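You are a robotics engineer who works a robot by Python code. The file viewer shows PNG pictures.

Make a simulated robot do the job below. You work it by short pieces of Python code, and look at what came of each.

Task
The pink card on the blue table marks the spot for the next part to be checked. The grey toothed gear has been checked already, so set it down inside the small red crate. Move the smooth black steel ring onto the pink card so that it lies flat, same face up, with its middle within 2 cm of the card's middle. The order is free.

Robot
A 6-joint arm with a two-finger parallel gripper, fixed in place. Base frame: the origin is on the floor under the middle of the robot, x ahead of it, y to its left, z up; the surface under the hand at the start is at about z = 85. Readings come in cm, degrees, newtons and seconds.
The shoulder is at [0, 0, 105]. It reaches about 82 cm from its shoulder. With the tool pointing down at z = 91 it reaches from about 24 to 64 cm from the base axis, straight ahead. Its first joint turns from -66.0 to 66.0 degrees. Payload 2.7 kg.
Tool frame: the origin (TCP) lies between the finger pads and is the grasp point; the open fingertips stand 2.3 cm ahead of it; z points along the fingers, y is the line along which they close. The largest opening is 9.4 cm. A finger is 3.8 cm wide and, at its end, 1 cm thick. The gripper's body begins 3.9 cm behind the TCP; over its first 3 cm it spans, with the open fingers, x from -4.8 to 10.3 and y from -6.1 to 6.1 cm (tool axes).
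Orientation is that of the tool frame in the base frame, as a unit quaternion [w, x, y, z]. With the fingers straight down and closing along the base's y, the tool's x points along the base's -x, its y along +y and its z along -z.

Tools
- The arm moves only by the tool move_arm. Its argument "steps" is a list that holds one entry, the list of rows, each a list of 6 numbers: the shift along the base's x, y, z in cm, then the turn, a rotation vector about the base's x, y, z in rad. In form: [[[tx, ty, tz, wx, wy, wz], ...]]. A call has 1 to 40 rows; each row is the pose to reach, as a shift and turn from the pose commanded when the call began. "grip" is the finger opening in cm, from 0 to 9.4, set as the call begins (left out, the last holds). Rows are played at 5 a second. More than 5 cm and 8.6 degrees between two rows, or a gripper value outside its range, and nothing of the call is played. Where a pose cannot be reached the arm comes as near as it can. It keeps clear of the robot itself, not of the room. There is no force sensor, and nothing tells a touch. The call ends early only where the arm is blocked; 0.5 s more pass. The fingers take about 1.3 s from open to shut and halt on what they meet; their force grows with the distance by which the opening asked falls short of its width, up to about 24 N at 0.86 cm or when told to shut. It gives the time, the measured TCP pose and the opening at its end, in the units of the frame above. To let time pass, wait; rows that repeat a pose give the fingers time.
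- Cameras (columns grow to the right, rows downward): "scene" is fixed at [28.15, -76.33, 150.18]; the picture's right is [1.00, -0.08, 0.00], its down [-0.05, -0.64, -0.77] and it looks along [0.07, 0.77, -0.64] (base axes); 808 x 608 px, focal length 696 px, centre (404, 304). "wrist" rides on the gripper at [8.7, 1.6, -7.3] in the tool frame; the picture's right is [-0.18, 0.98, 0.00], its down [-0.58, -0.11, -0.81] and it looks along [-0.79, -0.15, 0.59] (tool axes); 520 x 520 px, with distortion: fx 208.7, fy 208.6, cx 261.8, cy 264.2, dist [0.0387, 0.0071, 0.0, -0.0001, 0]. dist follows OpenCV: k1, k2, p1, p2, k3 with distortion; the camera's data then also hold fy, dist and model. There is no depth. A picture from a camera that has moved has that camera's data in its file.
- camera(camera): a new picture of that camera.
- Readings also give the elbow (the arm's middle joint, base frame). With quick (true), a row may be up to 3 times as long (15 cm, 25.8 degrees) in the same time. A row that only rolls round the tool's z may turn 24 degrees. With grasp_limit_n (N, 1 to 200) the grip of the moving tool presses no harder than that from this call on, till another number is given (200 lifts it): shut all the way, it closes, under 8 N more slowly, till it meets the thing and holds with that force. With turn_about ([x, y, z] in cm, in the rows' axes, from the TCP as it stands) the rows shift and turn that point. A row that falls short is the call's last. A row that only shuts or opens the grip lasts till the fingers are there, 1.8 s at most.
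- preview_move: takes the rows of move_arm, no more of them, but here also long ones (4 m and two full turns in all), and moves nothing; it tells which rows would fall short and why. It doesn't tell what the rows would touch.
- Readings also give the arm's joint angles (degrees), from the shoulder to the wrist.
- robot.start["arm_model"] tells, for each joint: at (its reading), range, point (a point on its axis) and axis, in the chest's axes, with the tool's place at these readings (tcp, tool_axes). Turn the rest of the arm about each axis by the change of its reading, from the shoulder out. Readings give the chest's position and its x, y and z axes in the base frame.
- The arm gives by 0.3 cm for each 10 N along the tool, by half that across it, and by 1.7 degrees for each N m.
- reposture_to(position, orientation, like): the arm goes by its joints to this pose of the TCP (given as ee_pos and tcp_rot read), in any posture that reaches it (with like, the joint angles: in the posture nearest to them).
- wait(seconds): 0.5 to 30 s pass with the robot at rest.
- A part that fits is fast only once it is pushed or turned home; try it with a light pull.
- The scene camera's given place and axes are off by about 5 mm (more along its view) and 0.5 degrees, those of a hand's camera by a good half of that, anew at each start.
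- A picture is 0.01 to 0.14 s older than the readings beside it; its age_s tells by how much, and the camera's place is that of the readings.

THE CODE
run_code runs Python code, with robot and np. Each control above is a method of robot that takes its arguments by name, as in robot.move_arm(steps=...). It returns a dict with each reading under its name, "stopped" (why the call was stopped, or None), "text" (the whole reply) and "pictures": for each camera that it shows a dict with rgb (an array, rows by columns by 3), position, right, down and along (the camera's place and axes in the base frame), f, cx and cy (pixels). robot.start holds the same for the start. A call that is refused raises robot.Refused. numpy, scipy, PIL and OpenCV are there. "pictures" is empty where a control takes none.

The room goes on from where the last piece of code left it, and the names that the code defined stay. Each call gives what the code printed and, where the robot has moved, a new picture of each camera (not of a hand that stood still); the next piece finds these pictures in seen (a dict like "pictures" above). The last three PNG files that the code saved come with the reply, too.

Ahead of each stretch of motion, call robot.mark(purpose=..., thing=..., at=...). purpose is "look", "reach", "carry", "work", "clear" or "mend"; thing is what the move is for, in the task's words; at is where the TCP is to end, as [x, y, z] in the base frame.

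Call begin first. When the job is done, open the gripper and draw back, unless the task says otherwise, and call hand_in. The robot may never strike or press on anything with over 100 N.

Request:
begin()

```text
The code runs in /workdir/runs/start0.
time_s: 0.0
ee_pos: [45.55, -12.54, 111.56]
tcp_rot: [0.0, 0.0, 1.0, 0.0]
grip_width: 9.38
joint angles: [9.5, 23.0, 0.0, 80.1, 0.0, 76.9, -9.5]
elbow: [14.8, -2.53, 133.3]
chest position: [0.01, -0.07, 105.02]
chest axes: [[1.0, 0.0, 0.0], [0.0, 1.0, 0.0], [0.0, 0.0, 1.0]]
at 0 s; pictures: scene, wrist
```

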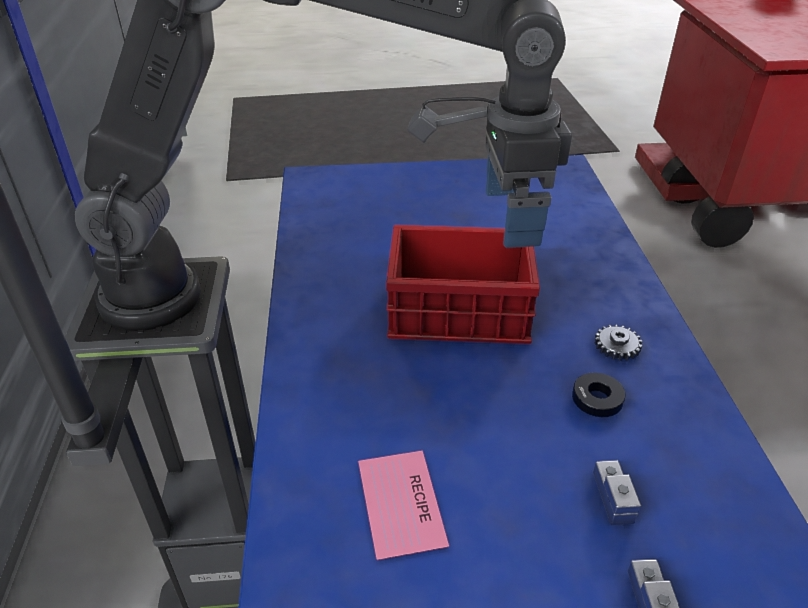

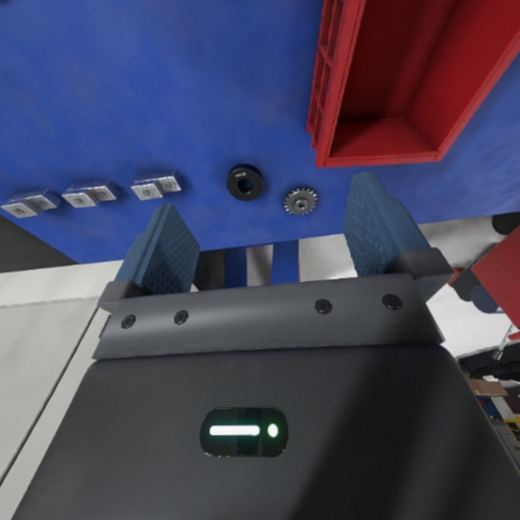

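```python
import cv2, numpy as np
from PIL import Image
S=robot.start
print({k:v for k,v in S.items() if k not in('pictures',)})
for n,p in S['pictures'].items():
    print(n,{k:v for k,v in p.items() if k!='rgb'})
def crop(p,x0,y0,x1,y1,s,name):
    im=Image.fromarray(p['rgb'][y0:y1,x0:x1]).resize(((x1-x0)*s,(y1-y0)*s),Image.BICUBIC); im.save(name)
sc=S['pictures']['scene']; wr=S['pictures']['wrist']
crop(sc,560,310,660,430,8,'a.png')
crop(wr,210,145,340,235,8,'b.png')
crop(sc,370,210,560,360,5,'c.png')
```

```text
{'stopped': None, 'text': 'time_s: 0.0\nee_pos: [45.55, -12.54, 111.56]\ntcp_rot: [0.0, 0.0, 1.0, 0.0]\ngrip_width: 9.38\njoint angles: [9.5, 23.0, 0.0, 80.1, 0.0, 76.9, -9.5]\nelbow: [14.8, -2.53, 133.3]\nchest position: [0.01, -0.07, 105.02]\nchest axes: [[1.0, 0.0, 0.0], [0.0, 1.0, 0.0], [0.0, 0.0, 1.0]]', 'time_s': 0.0, 'ee_pos': [45.55, -12.54, 111.56], 'tcp_rot': [0.0, 0.0, 1.0, 0.0], 'grip_width': 9.38, 'joint angles': [9.5, 23.0, 0.0, 80.1, 0.0, 76.9, -9.5], 'elbow': [14.8, -2.53, 133.3], 'chest position': [0.01, -0.07, 105.02], 'chest axes': [[1.0, 0.0, 0.0], [0.0, 1.0, 0.0], [0.0, 0.0, 1.0]], 'arm_model': {'at': [9.51, 22.97, 0.0, 80.15, 0.0, 76.88, -9.54], 'range': [[-64.0, 64.0], [-84.0, 118.0], [0.0, 0.0], [2.0, 147.0], [-164.0, 164.0], [-115.0, 115.0], [-172.0, 172.0]], 'point': [[0.0, 0.0, -11.7], [0.0, 0.0, 0.0], [3.69, -0.62, 8.84], [14.88, -2.49, 28.36], [25.35, -4.25, 28.79], [45.44, -12.54, 23.85], [45.44, -12.54, 17.35]], 'axis': [[0.0, 0.0, -1.0], [0.1652, 0.9863, 0.0], [0.0, 0.0, 0.0], [0.1652, 0.9863, 0.0], [0.9605, -0.1609, -0.2269], [0.1652, 0.9863, 0.0], [0.0001, 0.0, -1.0]], 'slides': [False, False, False, False, False, False, False], 'tcp': [45.45, -12.54, 6.65], 'tool_axes': [[-1.0, -0.0006, -0.0001], [-0.0006, 1.0, 0.0], [0.0001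, 0.0, -1.0]]}}
scene {'position': array([ 28.15, -76.33, 150.18]), 'right': array([ 0.9964, -0.0845,  0.    ]), 'down': array([-0.0539, -0.6356, -0.7701]), 'along': array([ 0.0651,  0.7673, -0.6379]), 'f': 695.6, 'cx': 404.0, 'cy': 304.0, 'age_s': 0.058}
wrist {'position': array([ 36.87, -11.13, 119.1 ]), 'right': array([ 1.835e-01,  9.830e-01, -3.000e-04]), 'down': array([ 0.5808, -0.1083,  0.8068]), 'along': array([ 0.7931, -0.1483, -0.5908]), 'f': 208.7, 'cx': 261.8, 'cy': 264.2, 'fy': 208.6, 'dist': array([ 0.0387,  0.0071,  0.    , -0.0001,  0.    ]), 'model': 'radial', 'age_s': 0.016}
at 0 s; pictures: a.png, b.png, c.png
```

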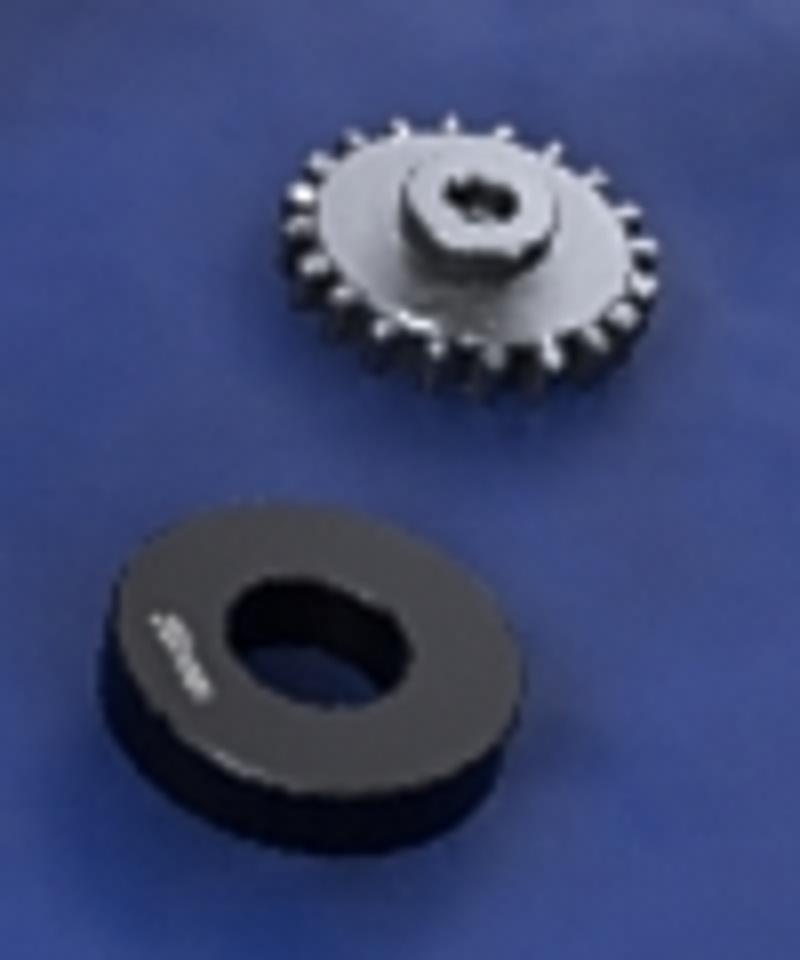

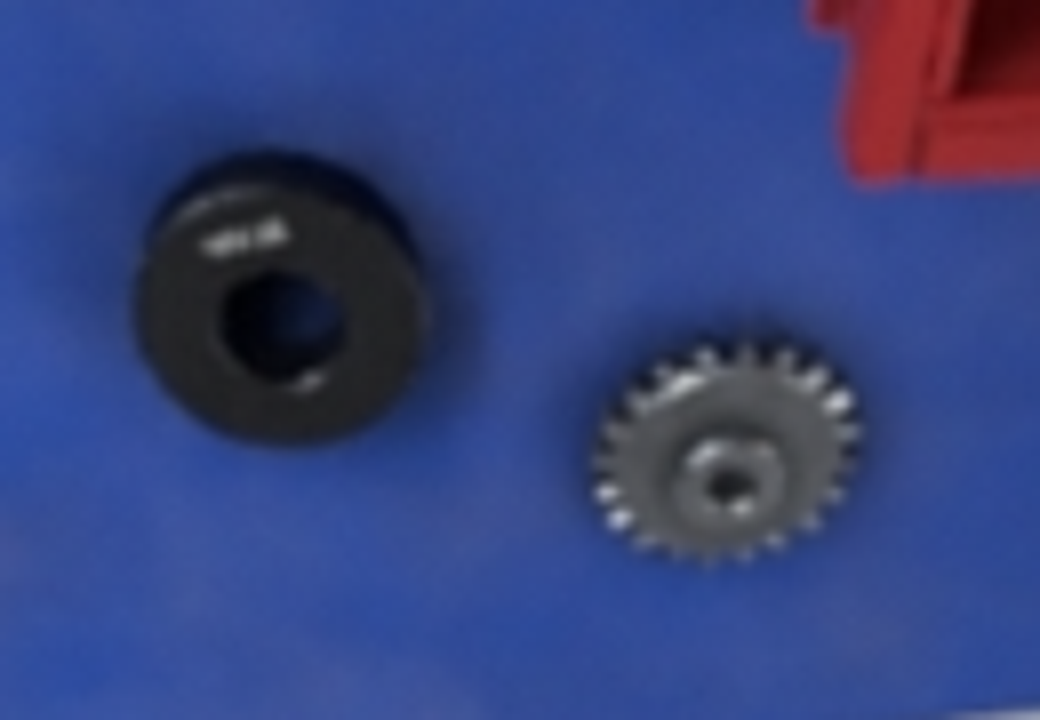

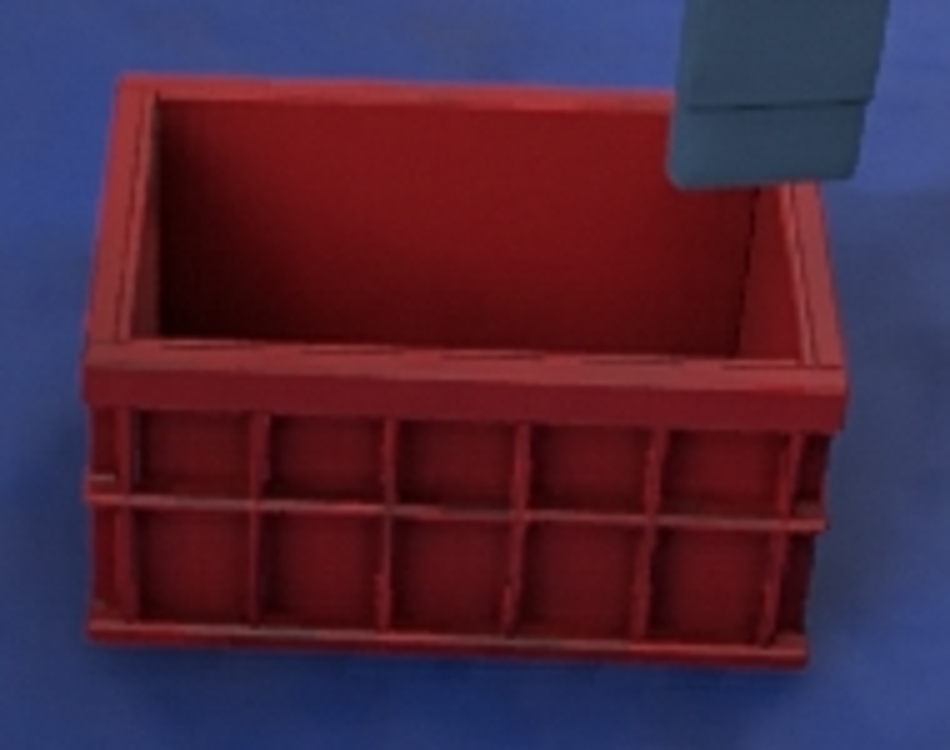

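```python
def ray(p,u,v):
    if 'dist' in p:
        K=np.array([[p['f'],0,p['cx']],[0,p['fy'],p['cy']],[0,0,1]])
        x,y=cv2.undistortPoints(np.array([[[u,v]]],float),K,np.array(p['dist']))[0,0]
    else:
        x,y=(u-p['cx'])/p['f'],(v-p['cy'])/p['f']
    d=x*p['right']+y*p['down']+p['along']
    return np.array(p['position'],float),d/np.linalg.norm(d)
def onz(p,u,v,z):
    o,d=ray(p,u,v); return o+d*(z-o[2])/d[2]
def tri(*obs):
    A=np.zeros((3,3));b=np.zeros(3);R=[]
    for p,u,v in obs:
        o,d=ray(p,u,v);M=np.eye(3)-np.outer(d,d);A+=M;b+=M@o;R.append((o,M))
    X=np.linalg.solve(A,b)
    return X.round(2),[round(float(np.linalg.norm(M@(X-o))),2) for o,M in R]
def proj(p,X):
    X=np.atleast_2d(X)-p['position']
    x=X@p['right']/(X@p['along']);y=X@p['down']/(X@p['along'])
    if 'dist' in p:
        r2=x*x+y*y;k=1+p['dist'][0]*r2+p['dist'][1]*r2*r2
        return np.c_[x*k*p['f']+p['cx'],y*k*p['fy']+p['cy']]
    return np.c_[x*p['f']+p['cx'],y*p['f']+p['cy']]
def c(x0,y0,s,u,v): return (x0+(u+.5)/s-.5,y0+(v+.5)/s-.5)
print('ring top',tri((sc,*c(560,310,8,318,643)),(wr,*c(210,145,8,281,324))))
print('gear hub top',tri((sc,*c(560,310,8,480,198)),(wr,*c(210,145,8,731,487))))
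print('gear top',tri((sc,*c(560,310,8,471,240)),(wr,*c(210,145,8,727,457))))
print('crate rim near right',tri((sc,*c(370,210,5,845,372)),(wr,317,167)))
for z in (85,86,86.5,87):
    print(z,'ring',onz(sc,*c(560,310,8,318,643),z).round(2),onz(wr,*c(210,145,8,281,324),z).round(2), 'dia',np.linalg.norm(onz(sc,*c(560,310,8,112,620),z)-onz(sc,*c(560,310,8,524,676),z)))
card=[(359,461),(422.5,451),(449,546),(377,559)]
C=np.array([onz(sc,*q,85) for q in card]);print(C.round(2),C.mean(0))
for q in [(88,638),(806,665)]: print('crate foot',onz(sc,*c(370,210,5,*q),85))
for z in (93,94,95,96):
    print(z,[onz(sc,*c(370,210,5,*q),z).round(1) for q in [(85,362),(845,385),(122,75)]],[onz(wr,*q,z).round(1) for q in [(317,167),(441,161)]])
crop(wr,290,0,520,190,4,'b.png')
crop(sc,340,435,470,575,6,'a.png')
crop(sc,400,60,600,260,4,'c.png')
```

```text
ring top (array([ 57.7 , -18.08,  85.92]), [0.09, 0.09])
gear hub top (array([63.48, -8.5 , 86.35]), [0.01, 0.01])
gear top (array([63.5 , -8.47, 85.3 ]), [0.04, 0.04])
crate rim near right (array([51.46, -7.1 , 94.73]), [0.06, 0.06])
85 ring [ 58.22 -17.2   85.  ] [ 58.17 -18.28  85.  ] dia 6.429965272786063
86 ring [ 57.76 -18.1   86.  ] [ 57.55 -18.07  86.  ] dia 6.331315912970385
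86.5 ring [ 57.53 -18.56  86.5 ] [ 57.23 -17.96  86.5 ] dia 6.281991233062551
87 ring [ 57.3  -19.01  87.  ] [ 56.92 -17.86  87.  ] dia 6.232666553154707
[[ 27.22 -25.8   85.  ]
 [ 34.68 -24.98  85.  ]
 [ 36.12 -37.42  85.  ]
 [ 28.62 -38.25  85.  ]] [ 31.66246184 -31.61361553  85.        ]
crate foot [31.86595419 -4.93312238 85.        ]
crate foot [51.49156613 -7.70327725 85.        ]
93 [array([32.1, -2.8, 93. ]), array([52.1, -5.5, 93. ]), array([34.1, 11.1, 93. ])] [array([52.4, -6.8, 93. ]), array([54.8,  8. , 93. ])]
94 [array([32., -4., 94.]), array([51.7, -6.7, 94. ]), array([34. ,  9.6, 94. ])] [array([51.8, -7. , 94. ]), array([54.1,  7.3, 94. ])]
95 [array([31.9, -5.3, 95. ]), array([51.3, -7.9, 95. ]), array([33.9,  8.1, 95. ])] [array([51.2, -7.2, 95. ]), array([53.4,  6.5, 95. ])]
96 [array([31.8, -6.6, 96. ]), array([50.9, -9.2, 96. ]), array([33.8,  6.5, 96. ])] [array([50.6, -7.3, 96. ]), array([52.7,  5.8, 96. ])]
at 0 s; pictures: b.png, a.png, c.png
```

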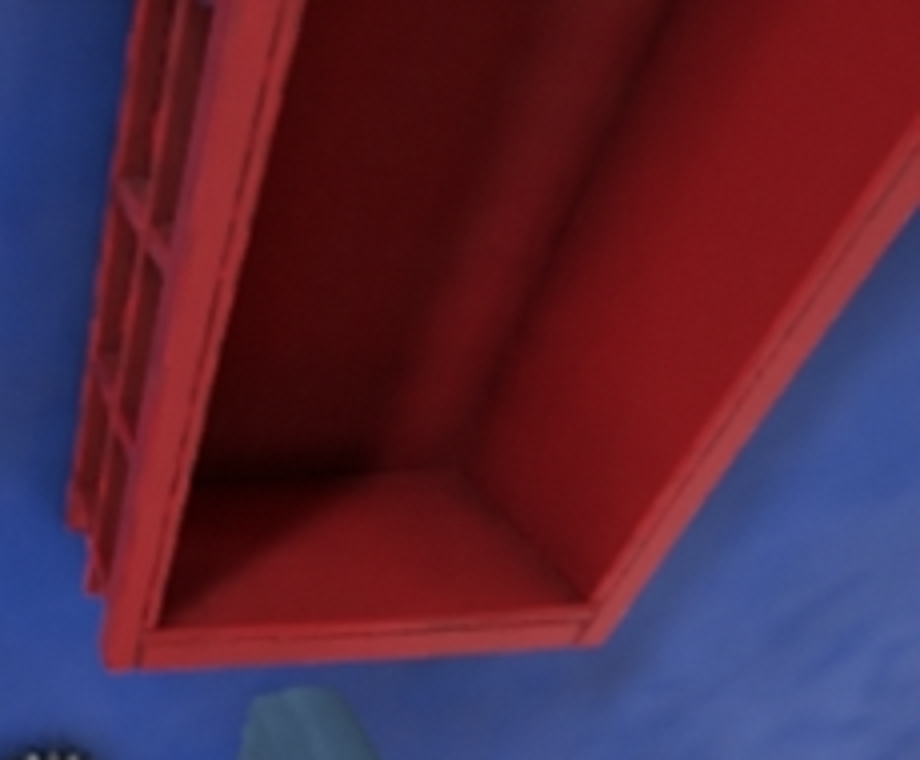

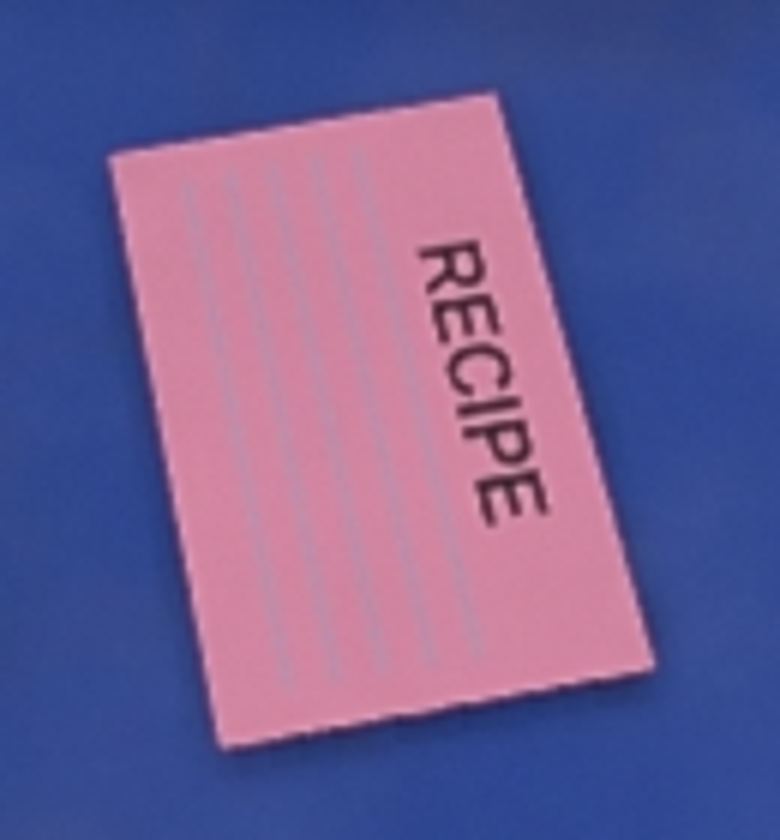

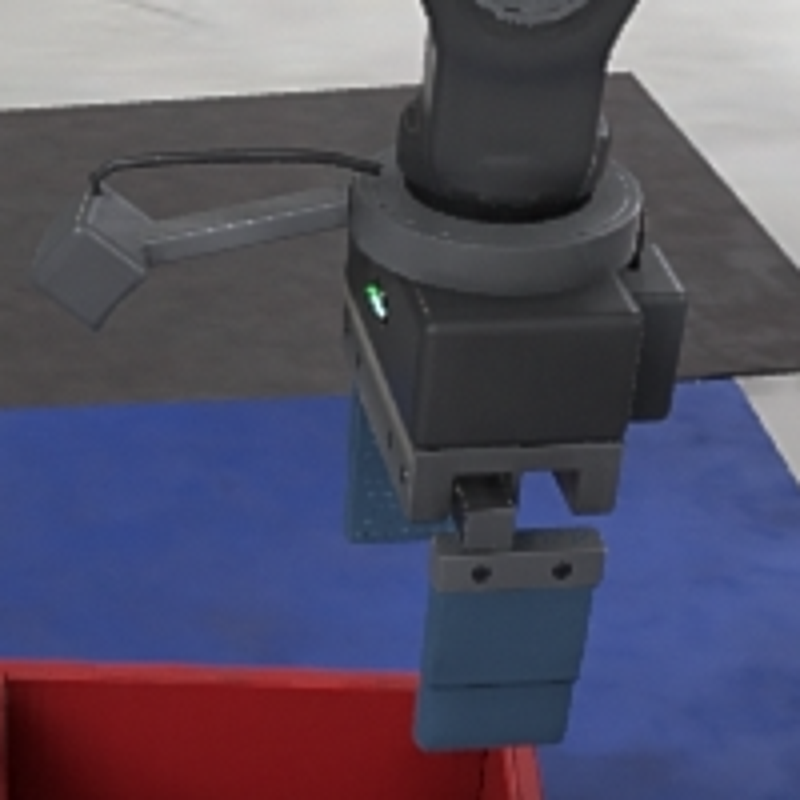

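```python
from scipy.spatial.transform import Rotation as Rot
P0=np.array(S['ee_pos'])
for tgt in ([57.7,-18.1,87.2],[63.5,-8.5,87.0],[63.5,-8.5,92.0],[63.5,-8.5,100.0],[31.7,-31.6,87.2],[45,0.5,87.5]):
    r=robot.preview_move(steps=[[list(np.array(tgt)-P0)+[0,0,0]]])
    print(tgt,r['text'])
def tool0(X): 
    d=np.array(X)-P0; return np.array([-d[0],d[1],-d[2]]).round(2)
crop(sc,480,120,580,255,8,'a.png')
crop(sc,400,90,500,150,8,'c.png')
crop(wr,70,160,480,400,3,'b.png')
```

```text
[57.7, -18.1, 87.2] every row is in reach
[63.5, -8.5, 87.0] every row is in reach
[63.5, -8.5, 92.0] every row is in reach
[63.5, -8.5, 100.0] would fall short: row 1 (row 1: the arm is stretched; short by 1.0 cm and 0.0 degrees; no clear posture reaches the last pose from here; it does with the tool turned by [21.0, -21.0, 0.0] degrees about the base axes)
[31.7, -31.6, 87.2] every row is in reach
[45, 0.5, 87.5] every row is in reach
at 0 s; pictures: scene, wrist, a.png, c.png, b.png
```

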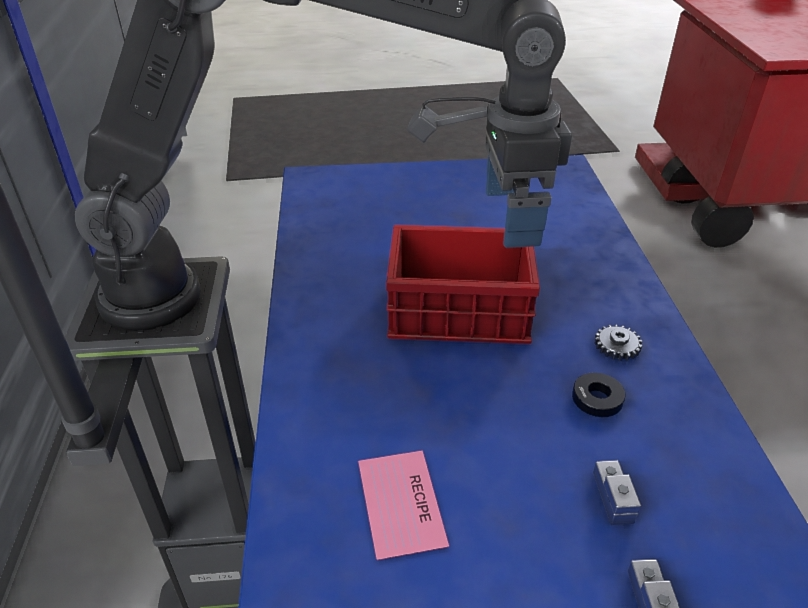

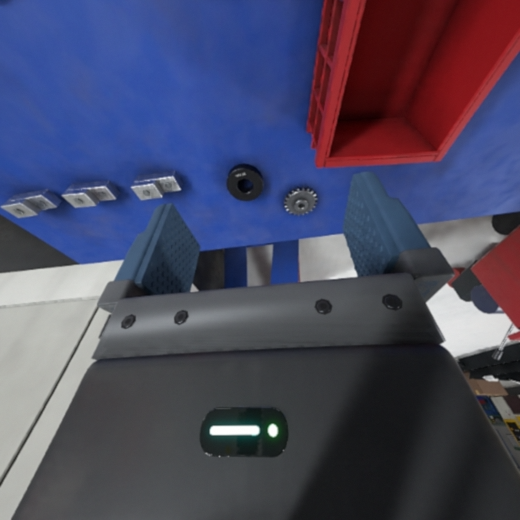

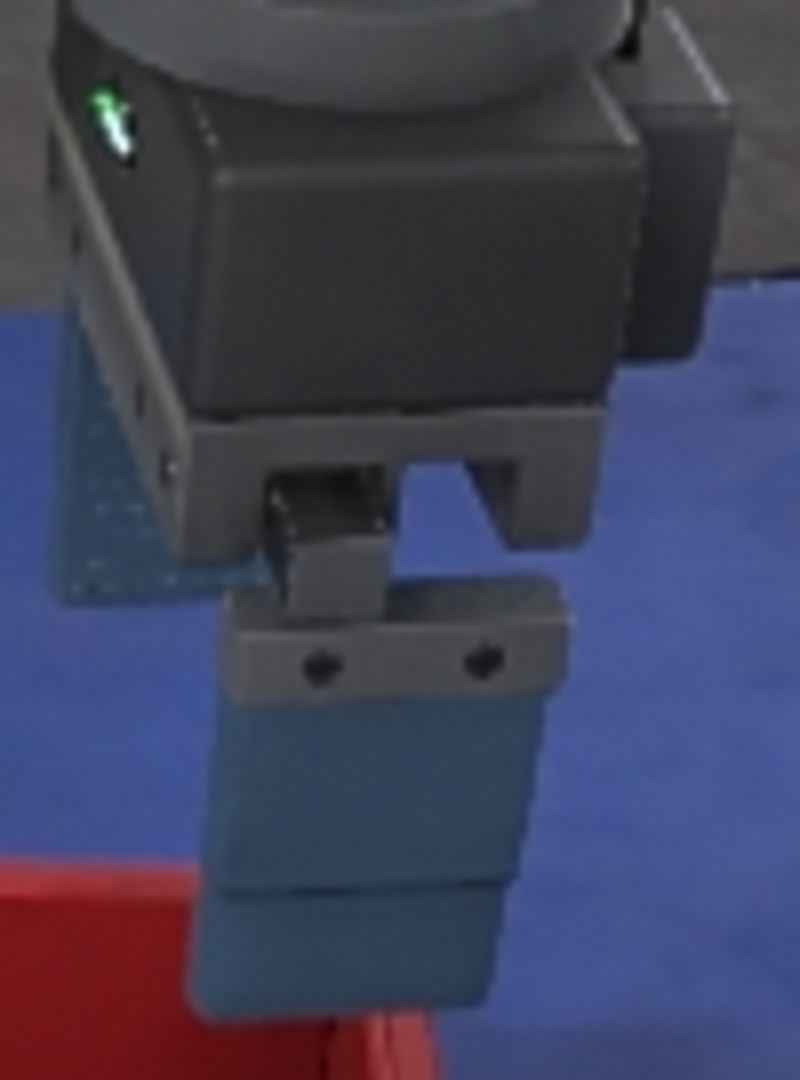

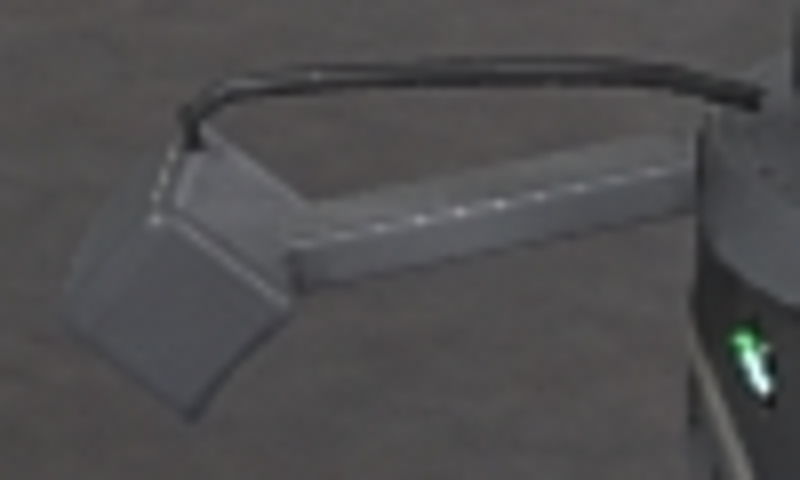

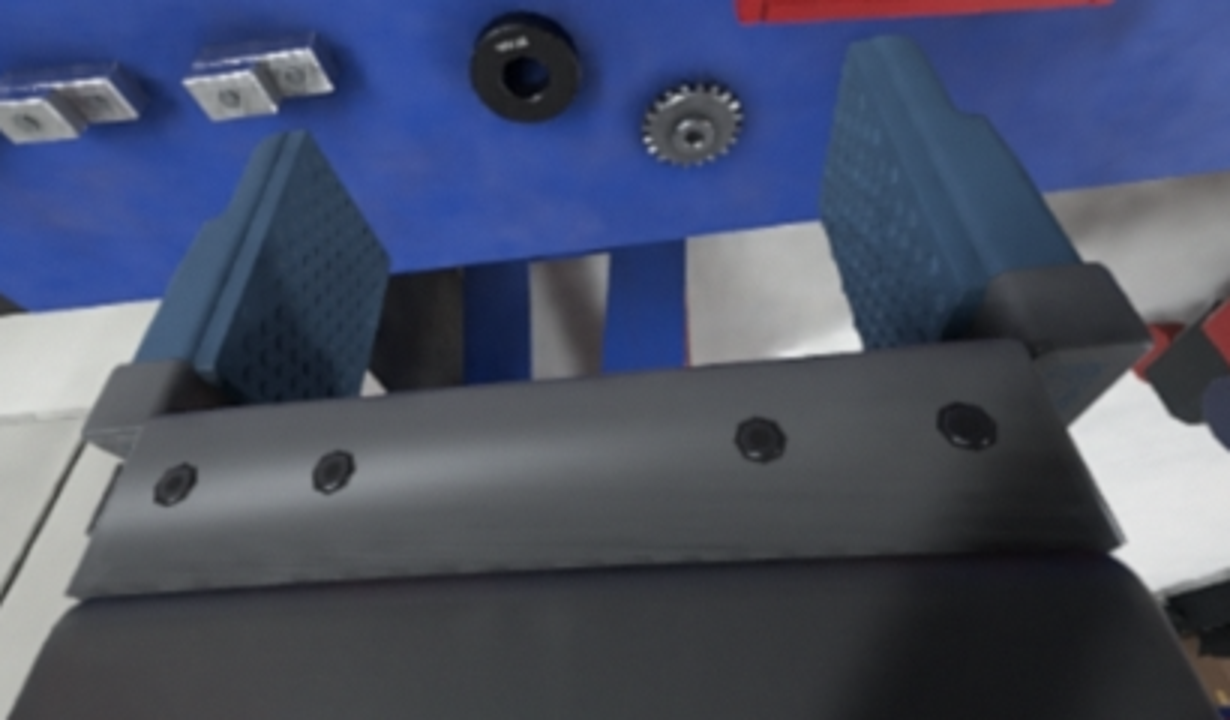

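```python
A=lambda u,v:(sc,*c(480,120,8,u,v)); B=lambda u,v:(wr,*c(70,160,3,u,v))
for n,a,b in [('screw1',(168,470),(175,484)),('screw2',(140,400),(334,471)),('screw3',(76,238),(760,439)),('screw4',(55,165),(967,424)),
              ('rail near top',(187,424),(68,596)),('rail near bot',(178,562),(148,420)),('far finger tip',(58,603),(855,42)),('carrier',(226,632),(85,436)),('near fingertip outer',(190,1020),(275,132))]:
    X,e=tri(A(*a),B(*b)); print(n,tool0(X),e)
X,e=tri(A(105,108),(wr,273,431));print('led',tool0(X),e)
def onplane(p,u,v,ax,val):
    o,d=ray(p,u,v); return o+d*(val-o[ax])/d[ax]
for xx in (2.3,2.5,2.7):
    print(xx,[tool0(onplane(*B(*q),0,P0[0]-xx)) for q in [(68,596),(1125,545),(148,420),(1025,342)]])
# camera housing corners
for q in [(192,422),(65,318),(290,305),(157,217)]:
    print([tool0(onplane(sc,*c(400,90,8,*q),1,P0[1]+yy)) for yy in (0.0,0.5)])
print('side box',[tool0(onplane(*A(*q),1,P0[1]+yy)) for q in [(695,358),(730,110)] for yy in (-2,-3)])
print('body',[tool0(onplane(*A(*q),1,P0[1]-4.4)) for q in [(222,175),(640,152),(605,405),(590,548),(178,562),(187,424)]])
zr=94.6
W=lambda u,v:(wr,*c(290,0,4,u,v)); Cc=lambda u,v:(sc,*c(370,210,5,u,v))
print('inner rim wrist',[onz(*W(*q),zr).round(2) for q in [(160,627),(590,602),(305,0),(919,140)]])
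print('outer rim wrist',[onz(*W(*q),zr).round(2) for q in [(108,668),(602,644),(919,208)]])
print('inner rim scene',[onz(*Cc(*q),zr).round(2) for q in [(134,339),(800,362),(158,98),(670,113)]])
print('floor corner',tri(W(465,462),W(465,462.01)) if 0 else [onz(*W(465,465),z).round(2) for z in (84.5,85,85.5)])
print('foot corner',tri(W(70,527),Cc(806,660)))
print('mid rib corner',tri(W(90,592),Cc(826,520)))
```

```text
screw1 [ 2.77 -4.37 -4.72] [0.16, 0.16]
screw2 [ 2.75 -2.49 -4.69] [0.19, 0.19]
screw3 [ 2.76  2.05 -4.66] [0.23, 0.23]
screw4 [ 2.75  3.93 -4.72] [0.17, 0.17]
rail near top [ 2.76 -5.1  -5.79] [0.19, 0.19]
rail near bot [ 2.72 -5.14 -3.84] [0.14, 0.14]
far finger tip [1.89 5.01 2.82] [0.11, 0.11]
carrier [ 2.32 -6.47 -3.68] [0.2, 0.2]
near fingertip outer [ 2.11 -5.8   2.63] [0.09, 0.09]
led [ 2.97  0.44 -7.42] [0.33, 0.33]
2.3 [array([ 2.3 , -5.42, -5.85]), array([ 2.3 ,  4.96, -5.86]), array([ 2.3 , -5.46, -3.74]), array([ 2.3 ,  5.02, -3.8 ])]
2.5 [array([ 2.5 , -5.21, -5.9 ]), array([ 2.5 ,  4.85, -5.92]), array([ 2.5 , -5.24, -3.86]), array([ 2.5 ,  4.91, -3.92])]
2.7 [array([ 2.7 , -4.99, -5.96]), array([ 2.7 ,  4.74, -5.97]), array([ 2.7 , -5.03, -3.98]), array([ 2.7 ,  4.8 , -4.04])]
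[array([10.02,  0.  , -6.55]), array([ 9.96,  0.5 , -6.29])]
[array([11.62,  0.  , -8.01]), array([11.58,  0.5 , -7.77])]
[array([ 8.82,  0.  , -8.07]), array([ 8.75,  0.5 , -7.84])]
[array([10.5,  0. , -9.3]), array([10.44,  0.5 , -9.07])]
side box [array([-4.39, -2.  , -4.5 ]), array([-4.04, -3.  , -5.05]), array([-4.31, -2.  , -7.9 ]), array([-3.96, -3.  , -8.4 ])]
body [array([ 2.56, -4.4 , -8.51]), array([-2.46, -4.4 , -8.6 ]), array([-2.51, -4.4 , -5.23]), array([-2.6 , -4.4 , -3.23]), array([ 2.61, -4.4 , -3.29]), array([ 2.68, -4.4 , -5.21])]
inner rim wrist [array([50.47, -5.71, 94.6 ]), array([52.23,  5.81, 94.6 ]), array([39.98, -4.23, 94.6 ]), array([44.37,  7.32, 94.6 ])]
outer rim wrist [array([51.41, -7.14, 94.6 ]), array([53.6 ,  6.71, 94.6 ]), array([45.41,  8.07, 94.6 ])]
inner rim scene [array([33.29, -3.94, 94.6 ]), array([50.5 , -6.38, 94.6 ]), array([34.85,  7.38, 94.6 ]), array([49.38,  5.37, 94.6 ])]
floor corner [array([52.56,  6.37, 84.5 ]), array([52.34,  6.12, 85.  ]), array([52.11,  5.87, 85.5 ])]
foot corner (array([51.67, -7.06, 84.57]), [0.02, 0.02])
mid rib corner (array([51.62, -7.  , 89.62]), [0.03, 0.03])
at 0 s; pictures: none, as the robot has not moved
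```

```python
from PIL import ImageDraw
def Rq(q): return Rot.from_quat([q[1],q[2],q[3],q[0]])
def overlay(p,polys,box,s,name,cols=('yellow','lime','cyan','magenta','orange','white')):
    x0,y0,x1,y1=box
    im=Image.fromarray(p['rgb'][y0:y1,x0:x1]).resize(((x1-x0)*s,(y1-y0)*s),Image.BICUBIC);d=ImageDraw.Draw(im)
    for i,P in enumerate(polys):
        P=np.array(P,float);Q=np.concatenate([np.linspace(P[k],P[k+1],8) for k in range(len(P)-1)])
        uv=(proj(p,Q)-[x0,y0]+.5)*s-.5
        d.line([tuple(a) for a in uv],fill=cols[i%len(cols)],width=1)
    im.save(name)
def fingers(pos,q,w):
    R=Rq(q);out=[]
    for sg in(-1,1):
        y=sg*w/2;y2=sg*(w/2+1)
        out.append(R.apply([[1.9,y,-3],[1.9,y,2.3],[-1.9,y,2.3],[-1.9,y,-3]])+pos)
        out.append(R.apply([[1.9,y,2.3],[1.9,y2,2.3],[-1.9,y2,2.3],[-1.9,y,2.3]])+pos)
    return out
F=fingers(P0,S['tcp_rot'],9.38)
overlay(wr,F,(90,160,460,320),3,'b.png');overlay(sc,F,(475,150,565,260),8,'a.png')
w2=robot.camera(camera='wrist')['pictures']['wrist'];print({k:v for k,v in w2.items() if k!='rgb'})
```

```text
{'position': array([ 36.87, -11.13, 119.1 ]), 'right': array([ 1.835e-01,  9.830e-01, -3.000e-04]), 'down': array([ 0.5808, -0.1083,  0.8068]), 'along': array([ 0.7931, -0.1483, -0.5908]), 'f': 208.7, 'cx': 261.8, 'cy': 264.2, 'fy': 208.6, 'dist': array([ 0.0387,  0.0071,  0.    , -0.0001,  0.    ]), 'model': 'radial', 'age_s': 0.016}
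at 0 s; pictures: b.png, a.png
```

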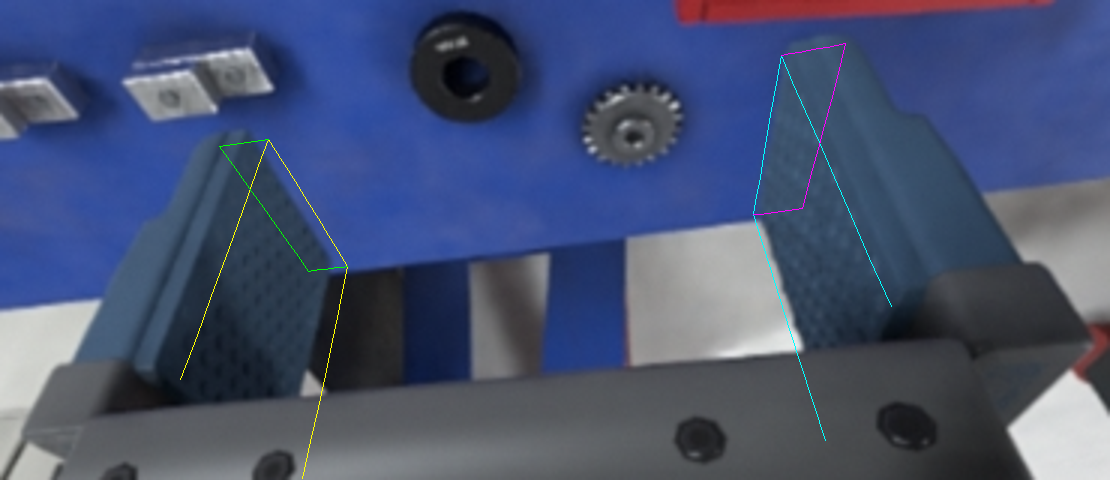

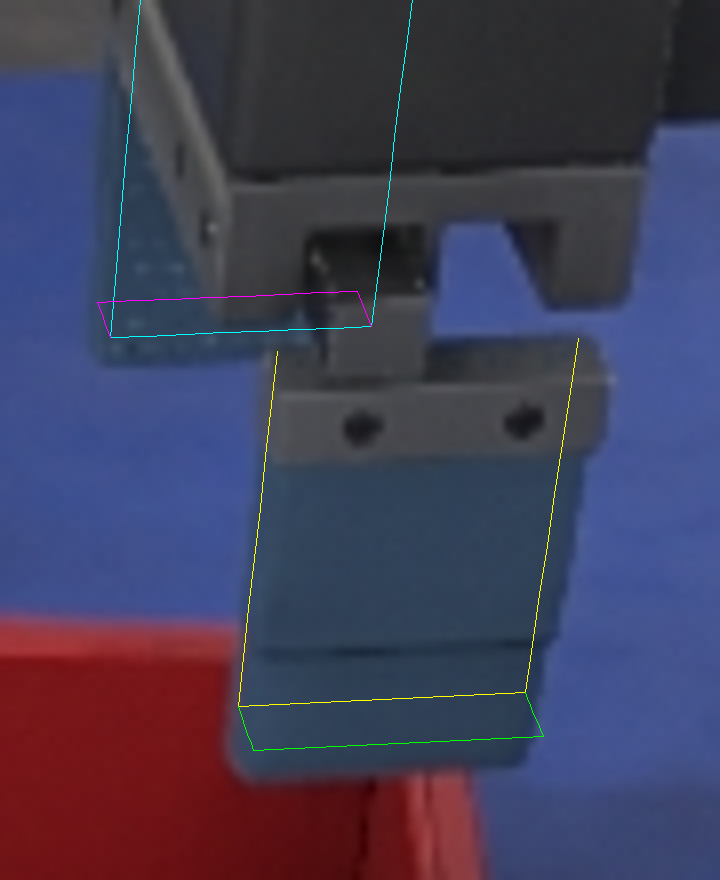

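```python
from scipy.interpolate import CubicSpline
cmd={'p':P0.copy(),'R':Rq(S['tcp_rot'])}
Rdown=Rq([0,0,1,0])
def Ryaw(deg): return Rot.from_euler('z',deg,degrees=True)*Rdown
def bez(pts,n=200):
    pts=np.array(pts,float);t=np.linspace(0,1,n)[:,None,None];P=np.repeat(pts[None],n,0)
    while P.shape[1]>1: P=(1-t)*P[:,:-1]+t*P[:,1:]
    return P[:,0]
def plan(pts,R1=None,v=3.4,nmin=3,rot=(0,1)):
    P=bez([cmd['p']]+list(pts));s=np.r_[0,np.cumsum(np.linalg.norm(np.diff(P,axis=0),axis=1))]
    R1=cmd['R'] if R1 is None else R1
    w=(R1*cmd['R'].inv()).as_rotvec()
    n=int(max(nmin,np.ceil(s[-1]*1.5/v),np.ceil(np.degrees(np.linalg.norm(w))*1.5/7/(rot[1]-rot[0]))))
    t=np.arange(1,n+1)/n;e=3*t*t-2*t**3
    Q=np.array([np.interp(e*s[-1],s,P[:,k]) for k in range(3)]).T
    tr=np.clip((t-rot[0])/(rot[1]-rot[0]),0,1);er=3*tr*tr-2*tr**3
    rows=np.c_[Q-cmd['p'],er[:,None]*w]
    return rows,Q,R1
LOG=[S]
def go(pl,**kw):
    rows,Q,R1=pl
    pv=robot.preview_move(steps=[rows.tolist()])['text']
    if 'every row is in reach' not in pv: print(pv); return None
    r=robot.move_arm(steps=[rows.tolist()],**kw)
    cmd['p']=Q[-1].copy();cmd['R']=R1
    print(r['text'],r['stopped']);LOG.append(r);return r
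robot.mark(purpose='reach',thing='smooth black steel ring',at=[57.7,-18.0,87.6])
r1=go(plan([[57.7,-18.0,104],[57.7,-18.0,93.5]]),grip=8.6)
```

```text
time_s: 2.7
ee_pos: [57.45, -17.93, 93.62]
tcp_rot: [0.0, 0.0, 1.0, 0.0]
grip_width: 8.62
joint angles: [12.7, 59.5, 0.0, 50.0, 0.0, 70.5, -12.8]
elbow: [28.06, -6.2, 118.76]
joints allow a turn about the tool's z of: [180.0, -160.0]
chest position: [0.01, -0.07, 105.02]
chest axes: [[1.0, 0.0, 0.0], [0.0, 1.0, 0.0], [0.0, 0.0, 1.0]] None
at 3 s; pictures: scene, wrist
```

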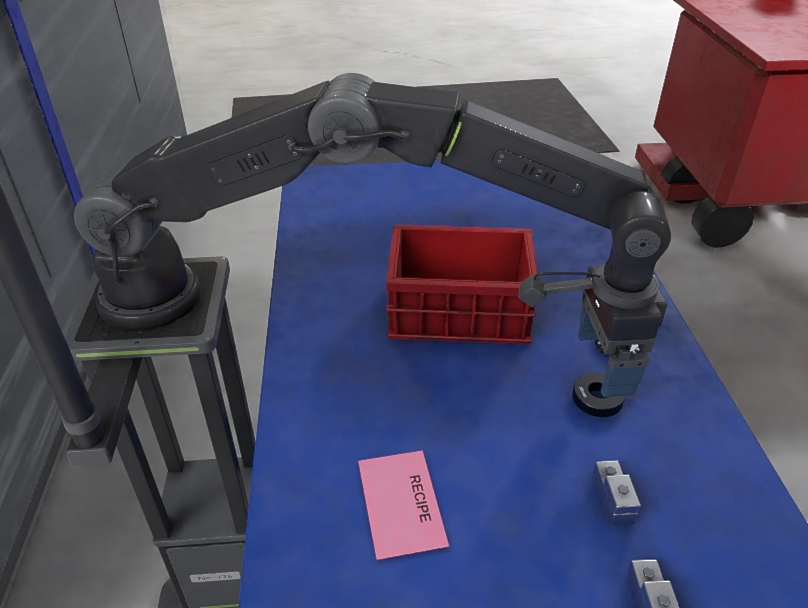

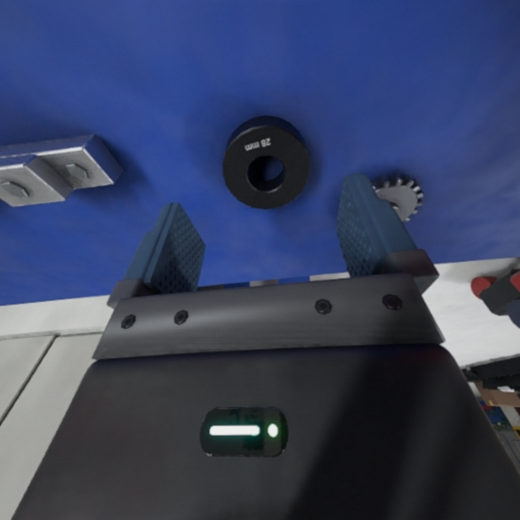

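```python
w1=r1['pictures']['wrist'];s1=r1['pictures']['scene']
print({k:v for k,v in w1.items() if k!='rgb'})
crop(w1,210,105,325,220,8,'a.png')
crop(w1,0,120,135,220,7,'b.png')
crop(sc,585,450,655,535,10,'c.png')
```

```text
Traceback (most recent call last):
  File "code7", line 2, in <module>
    w1=r1['pictures']['wrist'];s1=r1['pictures']['scene']
       ~~~~~~~~~~~~~~^^^^^^^^^
KeyError: 'wrist'
at 3 s; pictures: none, as the robot has not moved
```

```python
w1=seen['wrist'];s1=seen['scene']
print({k:v for k,v in w1.items() if k!='rgb'})
crop(w1,210,105,325,220,8,'a.png')
crop(w1,0,120,135,220,7,'b.png')
crop(sc,585,450,655,535,10,'c.png')
```

```text
{'position': array([ 48.91, -16.57, 101.04]), 'right': array([ 1.832e-01,  9.831e-01, -3.000e-04]), 'down': array([ 0.5833, -0.1084,  0.8051]), 'along': array([ 0.7914, -0.1476, -0.5932]), 'f': 208.7, 'cx': 261.8, 'cy': 264.2, 'fy': 208.6, 'dist': array([ 0.0387,  0.0071,  0.    , -0.0001,  0.    ]), 'model': 'radial', 'age_s': 0.018}
at 3 s; pictures: a.png, b.png, c.png
```

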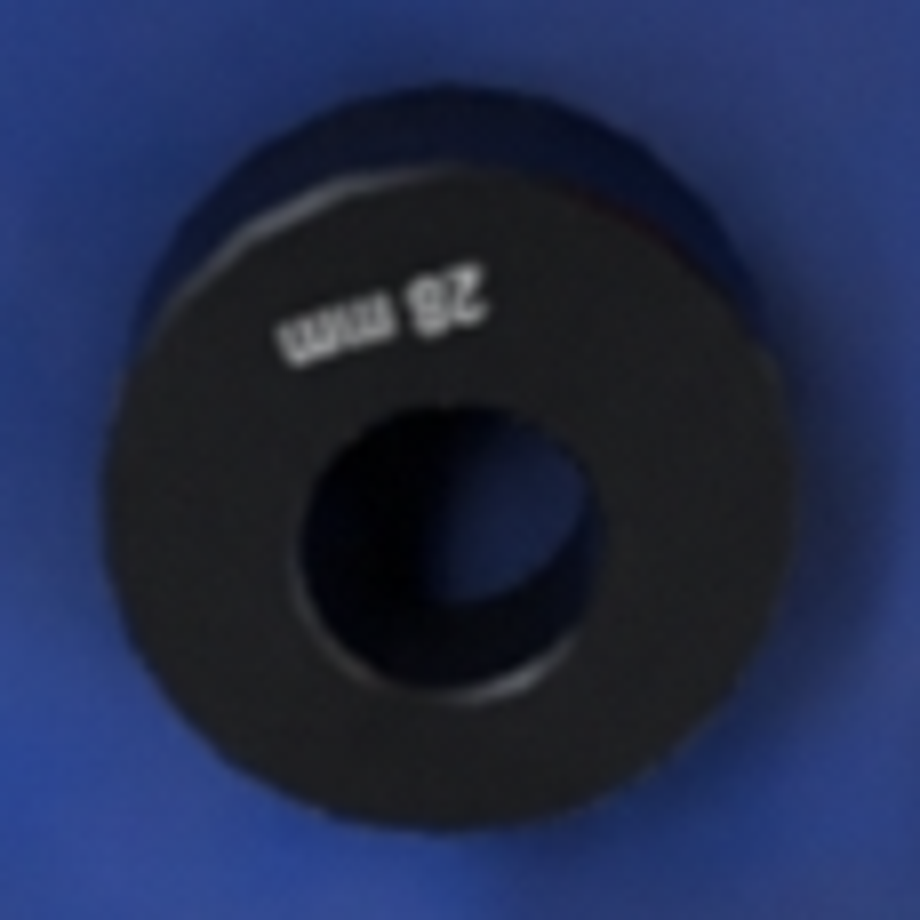

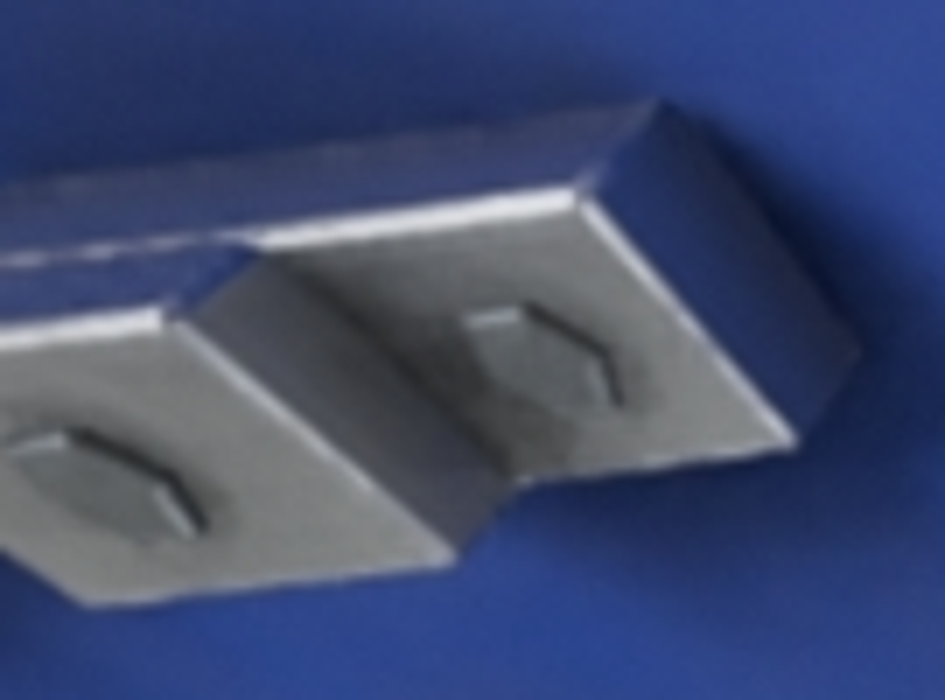

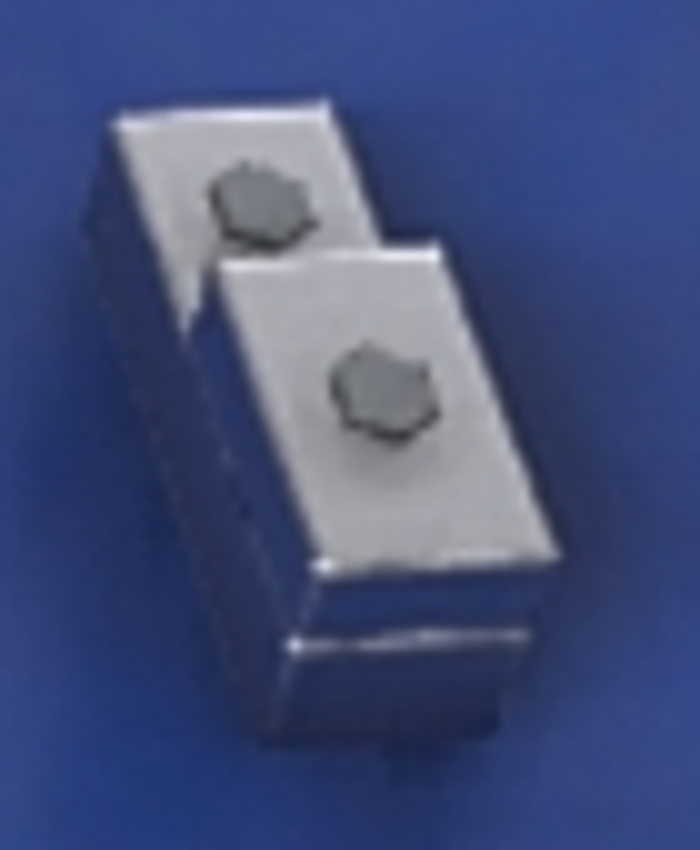

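```python
from scipy.optimize import least_squares
# nominal wrist mount
Rm0=Rot.from_matrix(Rdown.inv().as_matrix()@np.c_[wr['right'],wr['down'],wr['along']]); tm0=np.array([8.66,1.5,-7.42])
Rs0=Rot.from_matrix(np.c_[sc['right'],sc['down'],sc['along']]); ts0=np.array(sc['position'])
OFF=np.array([-0.11,0.0,0.06])  # true-ish minus my commanded bookkeeping
POSES={0:(P0+OFF,Rdown),1:(np.array([57.7,-18.0,93.5])+OFF,Rdown)}
def mk(base,R,t):
    M=R.as_matrix();d={k:v for k,v in base.items()};d.update(position=t,right=M[:,0],down=M[:,1],along=M[:,2]);return d
PT={ # name: list of (view,u,v)
 'b1':[('s',*c(585,450,10,117,120)),(1,*c(0,120,7,583,192))],
 'b2':[('s',*c(585,450,10,328,103)),(1,*c(0,120,7,797,440))],
 'b3':[('s',*c(585,450,10,220,262)),(1,*c(0,120,7,166,314)),(0,*c(70,160,3,186,82))],
 'b4':[('s',*c(585,450,10,438,247)),(1,*c(0,120,7,455,560)),(0,*c(70,160,3,257,69))][:2],
 'b5':[('s',*c(585,450,10,560,556)),(1,*c(0,120,7,88,606)),(0,*c(70,160,3,214,121))],
 'bolt1':[('s',*c(585,450,10,262,203)),(1,*c(0,120,7,540,368)),(0,*c(70,160,3,293,77))],
 'bolt2':[('s',*c(585,450,10,385,388)),(1,*c(0,120,7,100,495)),(0,*c(70,160,3,229,98))],
 'hub':[('s',*c(560,310,8,480,198)),(0,*c(210,145,8,731,487))],
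 'gear':[('s',*c(560,310,8,471,240)),(0,*c(210,145,8,727,457))],
 'rimNR':[('s',*c(370,210,5,845,372)),(0,*c(290,0,4,108,668))],
 'T_foot':[('s',*c(370,210,5,806,664)),(0,*c(290,0,4,70,524))],
 'rib':[('s',*c(370,210,5,826,520)),(0,*c(290,0,4,90,592))],
 'T_b':[('s',*c(585,450,10,83,222)),(1,*c(0,120,7,660,100))],
 'text':[('s',*c(560,310,8,182,657)),(0,*c(210,145,8,246,239)),(1,*c(210,105,8,384,314))],
}
PT['b3']=PT['b3'][:2]
CIRC={'ringtop':[(1,*c(210,105,8,*q)) for q in [(102,500),(130,640),(230,762),(440,832),(640,770),(760,640),(800,480),(740,300),(600,200),(450,165),(300,190),(165,305)]]
      +[(0,*c(210,145,8,*q)) for q in [(134,315),(180,405),(290,449),(390,400),(429,320),(250,186)]]
      +[('s',*c(560,310,8,*q)) for q in [(112,620),(160,528),(270,500),(420,540),(524,676),(470,765),(340,795),(220,757)]],
      'ringbot':[(1,*c(210,105,8,*q)) for q in [(200,200),(310,118),(450,84),(600,122),(700,210)]]+[(0,*c(210,145,8,*q)) for q in [(275,149),(190,180),(370,190)]]+[('s',*c(560,310,8,*q)) for q in [(340,855),(180,800),(450,820)]]}
# gripper points: (view, tool-point fn, u, v)
GP=[]
for k,a,b in [(0,(168,470),(175,484)),(1,(140,400),(334,471)),(2,(76,238),(760,439)),(3,(55,165),(967,424))]:
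    GP+=[(('s',0),k,*A(*a)[1:]),((0,0),k,*B(*b)[1:])]
GP+=[((0,0),4,*B(68,596)[1:]),((0,0),5,*B(1125,545)[1:]),(('s',0),4,*A(187,424)[1:]),(('s',0),6,*A(605,405)[1:])]
# edges on the fingers: (view,pose),(P,Q) in tool, pixel
def E(vw,P,Q,uv): return (vw,np.array(P,float),np.array(Q,float),uv)
h=4.69
ED=[E(('s',0),[1,-h-1,2.3],[-1,-h-1,2.3],A(340,1016)[1:]),E(('s',0),[1,h,2.3],[-1,h,2.3],A(150,601)[1:]),
    E((0,0),[1,-h,2.3],[-1,-h,2.3],B(348,198)[1:]),E((0,0),[1,h,2.3],[-1,h,2.3],B(833,125)[1:]),
    E((0,0),[-1.9,-h,2],[-1.9,-h,0],B(374,340)[1:]),E((0,0),[-1.9,h,2],[-1.9,h,0],B(845,290)[1:])]
def solve():
    names=list(PT);views=sorted(POSES)
    def unpack(x):
        Rs=Rot.from_rotvec(x[0:3])*Rs0;ts=ts0+x[3:6];Rm=Rot.from_rotvec(x[6:9])*Rm0;tm=tm0+x[9:12]
        cams={'s':mk(sc,Rs,ts)};poses={};i=12
        for v in views:
            p,R=POSES[v];R=Rot.from_rotvec(x[i:i+3])*R;p=p+x[i+3:i+6];i+=6;poses[v]=(p,R);cams[v]=mk(wr,R*Rm,p+R.apply(tm))
        g=x[i:i+7];i+=7;ring=x[i:i+4];i+=4;zt=x[i];i+=1
        pts={n:x[i+3*k:i+3*k+3] for k,n in enumerate(names)}
        return cams,poses,g,ring,zt,pts,(Rm,tm)
    def res(x):
        cams,poses,g,ring,zt,pts,_=unpack(x);r=[x[0:3]/0.007,x[3:6]/0.5,x[6:9]/0.005,x[9:12]/0.25]
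        for k,v in enumerate(views): r+=[x[12+6*k:15+6*k]/0.002,x[15+6*k:18+6*k]/0.07]
        for n in names:
            for v,u,w in PT[n]: r.append((proj(cams[v],pts[n])[0]-[u,w])/0.6)
            if n.startswith('T_'): r.append([(pts[n][2]-zt)/0.05])
        for n,z in (('ringtop',ring[2]),('ringbot',zt)):
            for v,u,w in CIRC[n]:
                X=onz(cams[v],u,w,z);r.append([(np.linalg.norm(X[:2]-ring[:2])-ring[3])/(np.linalg.norm(X-cams[v]['position'])/cams[v]['f'])/0.7])
        G=np.array([[g[0],-g[1],g[3]],[g[0],-g[2],g[3]],[g[0],g[2],g[3]],[g[0],g[1],g[3]],[g[4],-g[5],g[6]],[g[4],g[5],g[6]],[-g[4],-g[5],g[6]]])
        r.append([(g[0]-g[4])/0.05])
        for (v,pv),k,u,w in GP:
            p,R=poses[pv];r.append((proj(cams[v],p+R.apply(G[k]))[0]-[u,w])/0.7)
        for (v,pv),P,Q,uv in ED:
            p,R=poses[pv];a,b=proj(cams[v],p+R.apply([P,Q]));d=(b-a)/np.linalg.norm(b-a);e=np.array(uv)-a;r.append([(d[0]*e[1]-d[1]*e[0])/0.8])
        return np.concatenate(r)
    x0=np.r_[np.zeros(12+6*len(views)),[2.7,4.1,2.3,-4.8,2.7,4.9,-5.9],[57.7,-18,86.3,3.15],85]
    c0=unpack(np.r_[x0,np.zeros(3*len(names))])[0]
    x0=np.r_[x0,np.concatenate([tri(*[(c0[v],u,w) for v,u,w in PT[n]])[0] for n in names])]
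    o=least_squares(res,x0,loss='soft_l1')
    print('rms',np.sqrt(np.mean(o.fun**2)).round(2),'max',np.abs(o.fun).max().round(1),'scene',np.degrees(o.x[:3]).round(2),o.x[3:6].round(2),'wrist',np.degrees(o.x[6:9]).round(2),(tm0+o.x[9:12]).round(2))
    out=unpack(o.x);cov=np.linalg.inv(o.jac.T@o.jac)
    print('g',out[2].round(2),'ring',out[3].round(2),'table',out[4].round(2),'+-',np.sqrt(cov[23+6*len(views),23+6*len(views)]).round(2))
    for n in names: print(n,out[5][n].round(2))
    return out
cams,poses,g,ring,zt,pts,(Rm,tm)=solve()
C=np.array([onz(cams['s'],*c(340,435,6,*q),zt) for q in [(108,156),(497,91),(657,667),(220,751)]]);print(C.round(2),C.mean(0))
```

```text
rms 0.52 max 2.4 scene [-0.07 -0.04 -0.18] [-0.    0.56  0.23] wrist [-0.03 -0.3  -0.26] [ 8.2   1.41 -7.19]
g [ 2.57  3.88  2.12 -4.71  2.55  4.59 -5.74] ring [ 57.88 -17.86  86.35   3.14] table 84.99 +- 0.17
b1 [ 54.03 -28.91  86.7 ]
b2 [ 56.46 -28.9   86.72]
b3 [ 53.96 -31.91  88.13]
b4 [ 56.41 -31.92  88.14]
b5 [ 56.37 -35.83  88.18]
bolt1 [ 55.23 -30.4   87.05]
bolt2 [ 55.15 -33.85  88.48]
hub [63.59 -8.38 86.76]
gear [63.63 -8.34 85.72]
rimNR [51.49 -7.16 95.26]
T_foot [51.84 -7.04 84.98]
rib [51.75 -7.   90.16]
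T_b [ 53.97 -28.96  84.97]
text [ 55.71 -18.02  86.43]
[[ 27.25 -25.1   84.99]
 [ 34.9  -24.19  84.99]
 [ 36.32 -36.82  84.99]
 [ 28.7  -37.73  84.99]] [ 31.79274717 -30.95865047  84.98627679]
at 3 s; pictures: none, as the robot has not moved
```

```python
robot.mark(purpose='reach',thing='smooth black steel ring',at=[57.85,-17.9,87.6])
r2=go(plan([[57.95,-17.9,90.5],[57.95,-17.9,87.55]],v=2.2))
r3=robot.move_arm(steps=[[[0,0,0,0,0,0]]],grip=0);print(r3['text'])
```

```text
time_s: 4.1
ee_pos: [57.91, -17.97, 87.45]
tcp_rot: [0.0, 0.0, 1.0, 0.0]
grip_width: 8.62
joint angles: [12.6, 65.1, 0.0, 50.3, 0.0, 64.6, -12.6]
elbow: [29.3, -6.71, 115.86]
joints allow a turn about the tool's z of: [180.0, -160.0]
chest position: [0.01, -0.07, 105.02]
chest axes: [[1.0, 0.0, 0.0], [0.0, 1.0, 0.0], [0.0, 0.0, 1.0]] None
time_s: 5.5
ee_pos: [57.92, -17.95, 87.45]
tcp_rot: [0.0, 0.0, 1.0, 0.0]
grip_width: 6.34
joint angles: [12.6, 65.1, 0.0, 50.3, 0.0, 64.6, -12.6]
elbow: [29.3, -6.71, 115.86]
joints allow a turn about the tool's z of: [180.0, -160.0]
chest position: [0.01, -0.07, 105.02]
chest axes: [[1.0, 0.0, 0.0], [0.0, 1.0, 0.0], [0.0, 0.0, 1.0]]
at 5 s; pictures: scene, wrist
```

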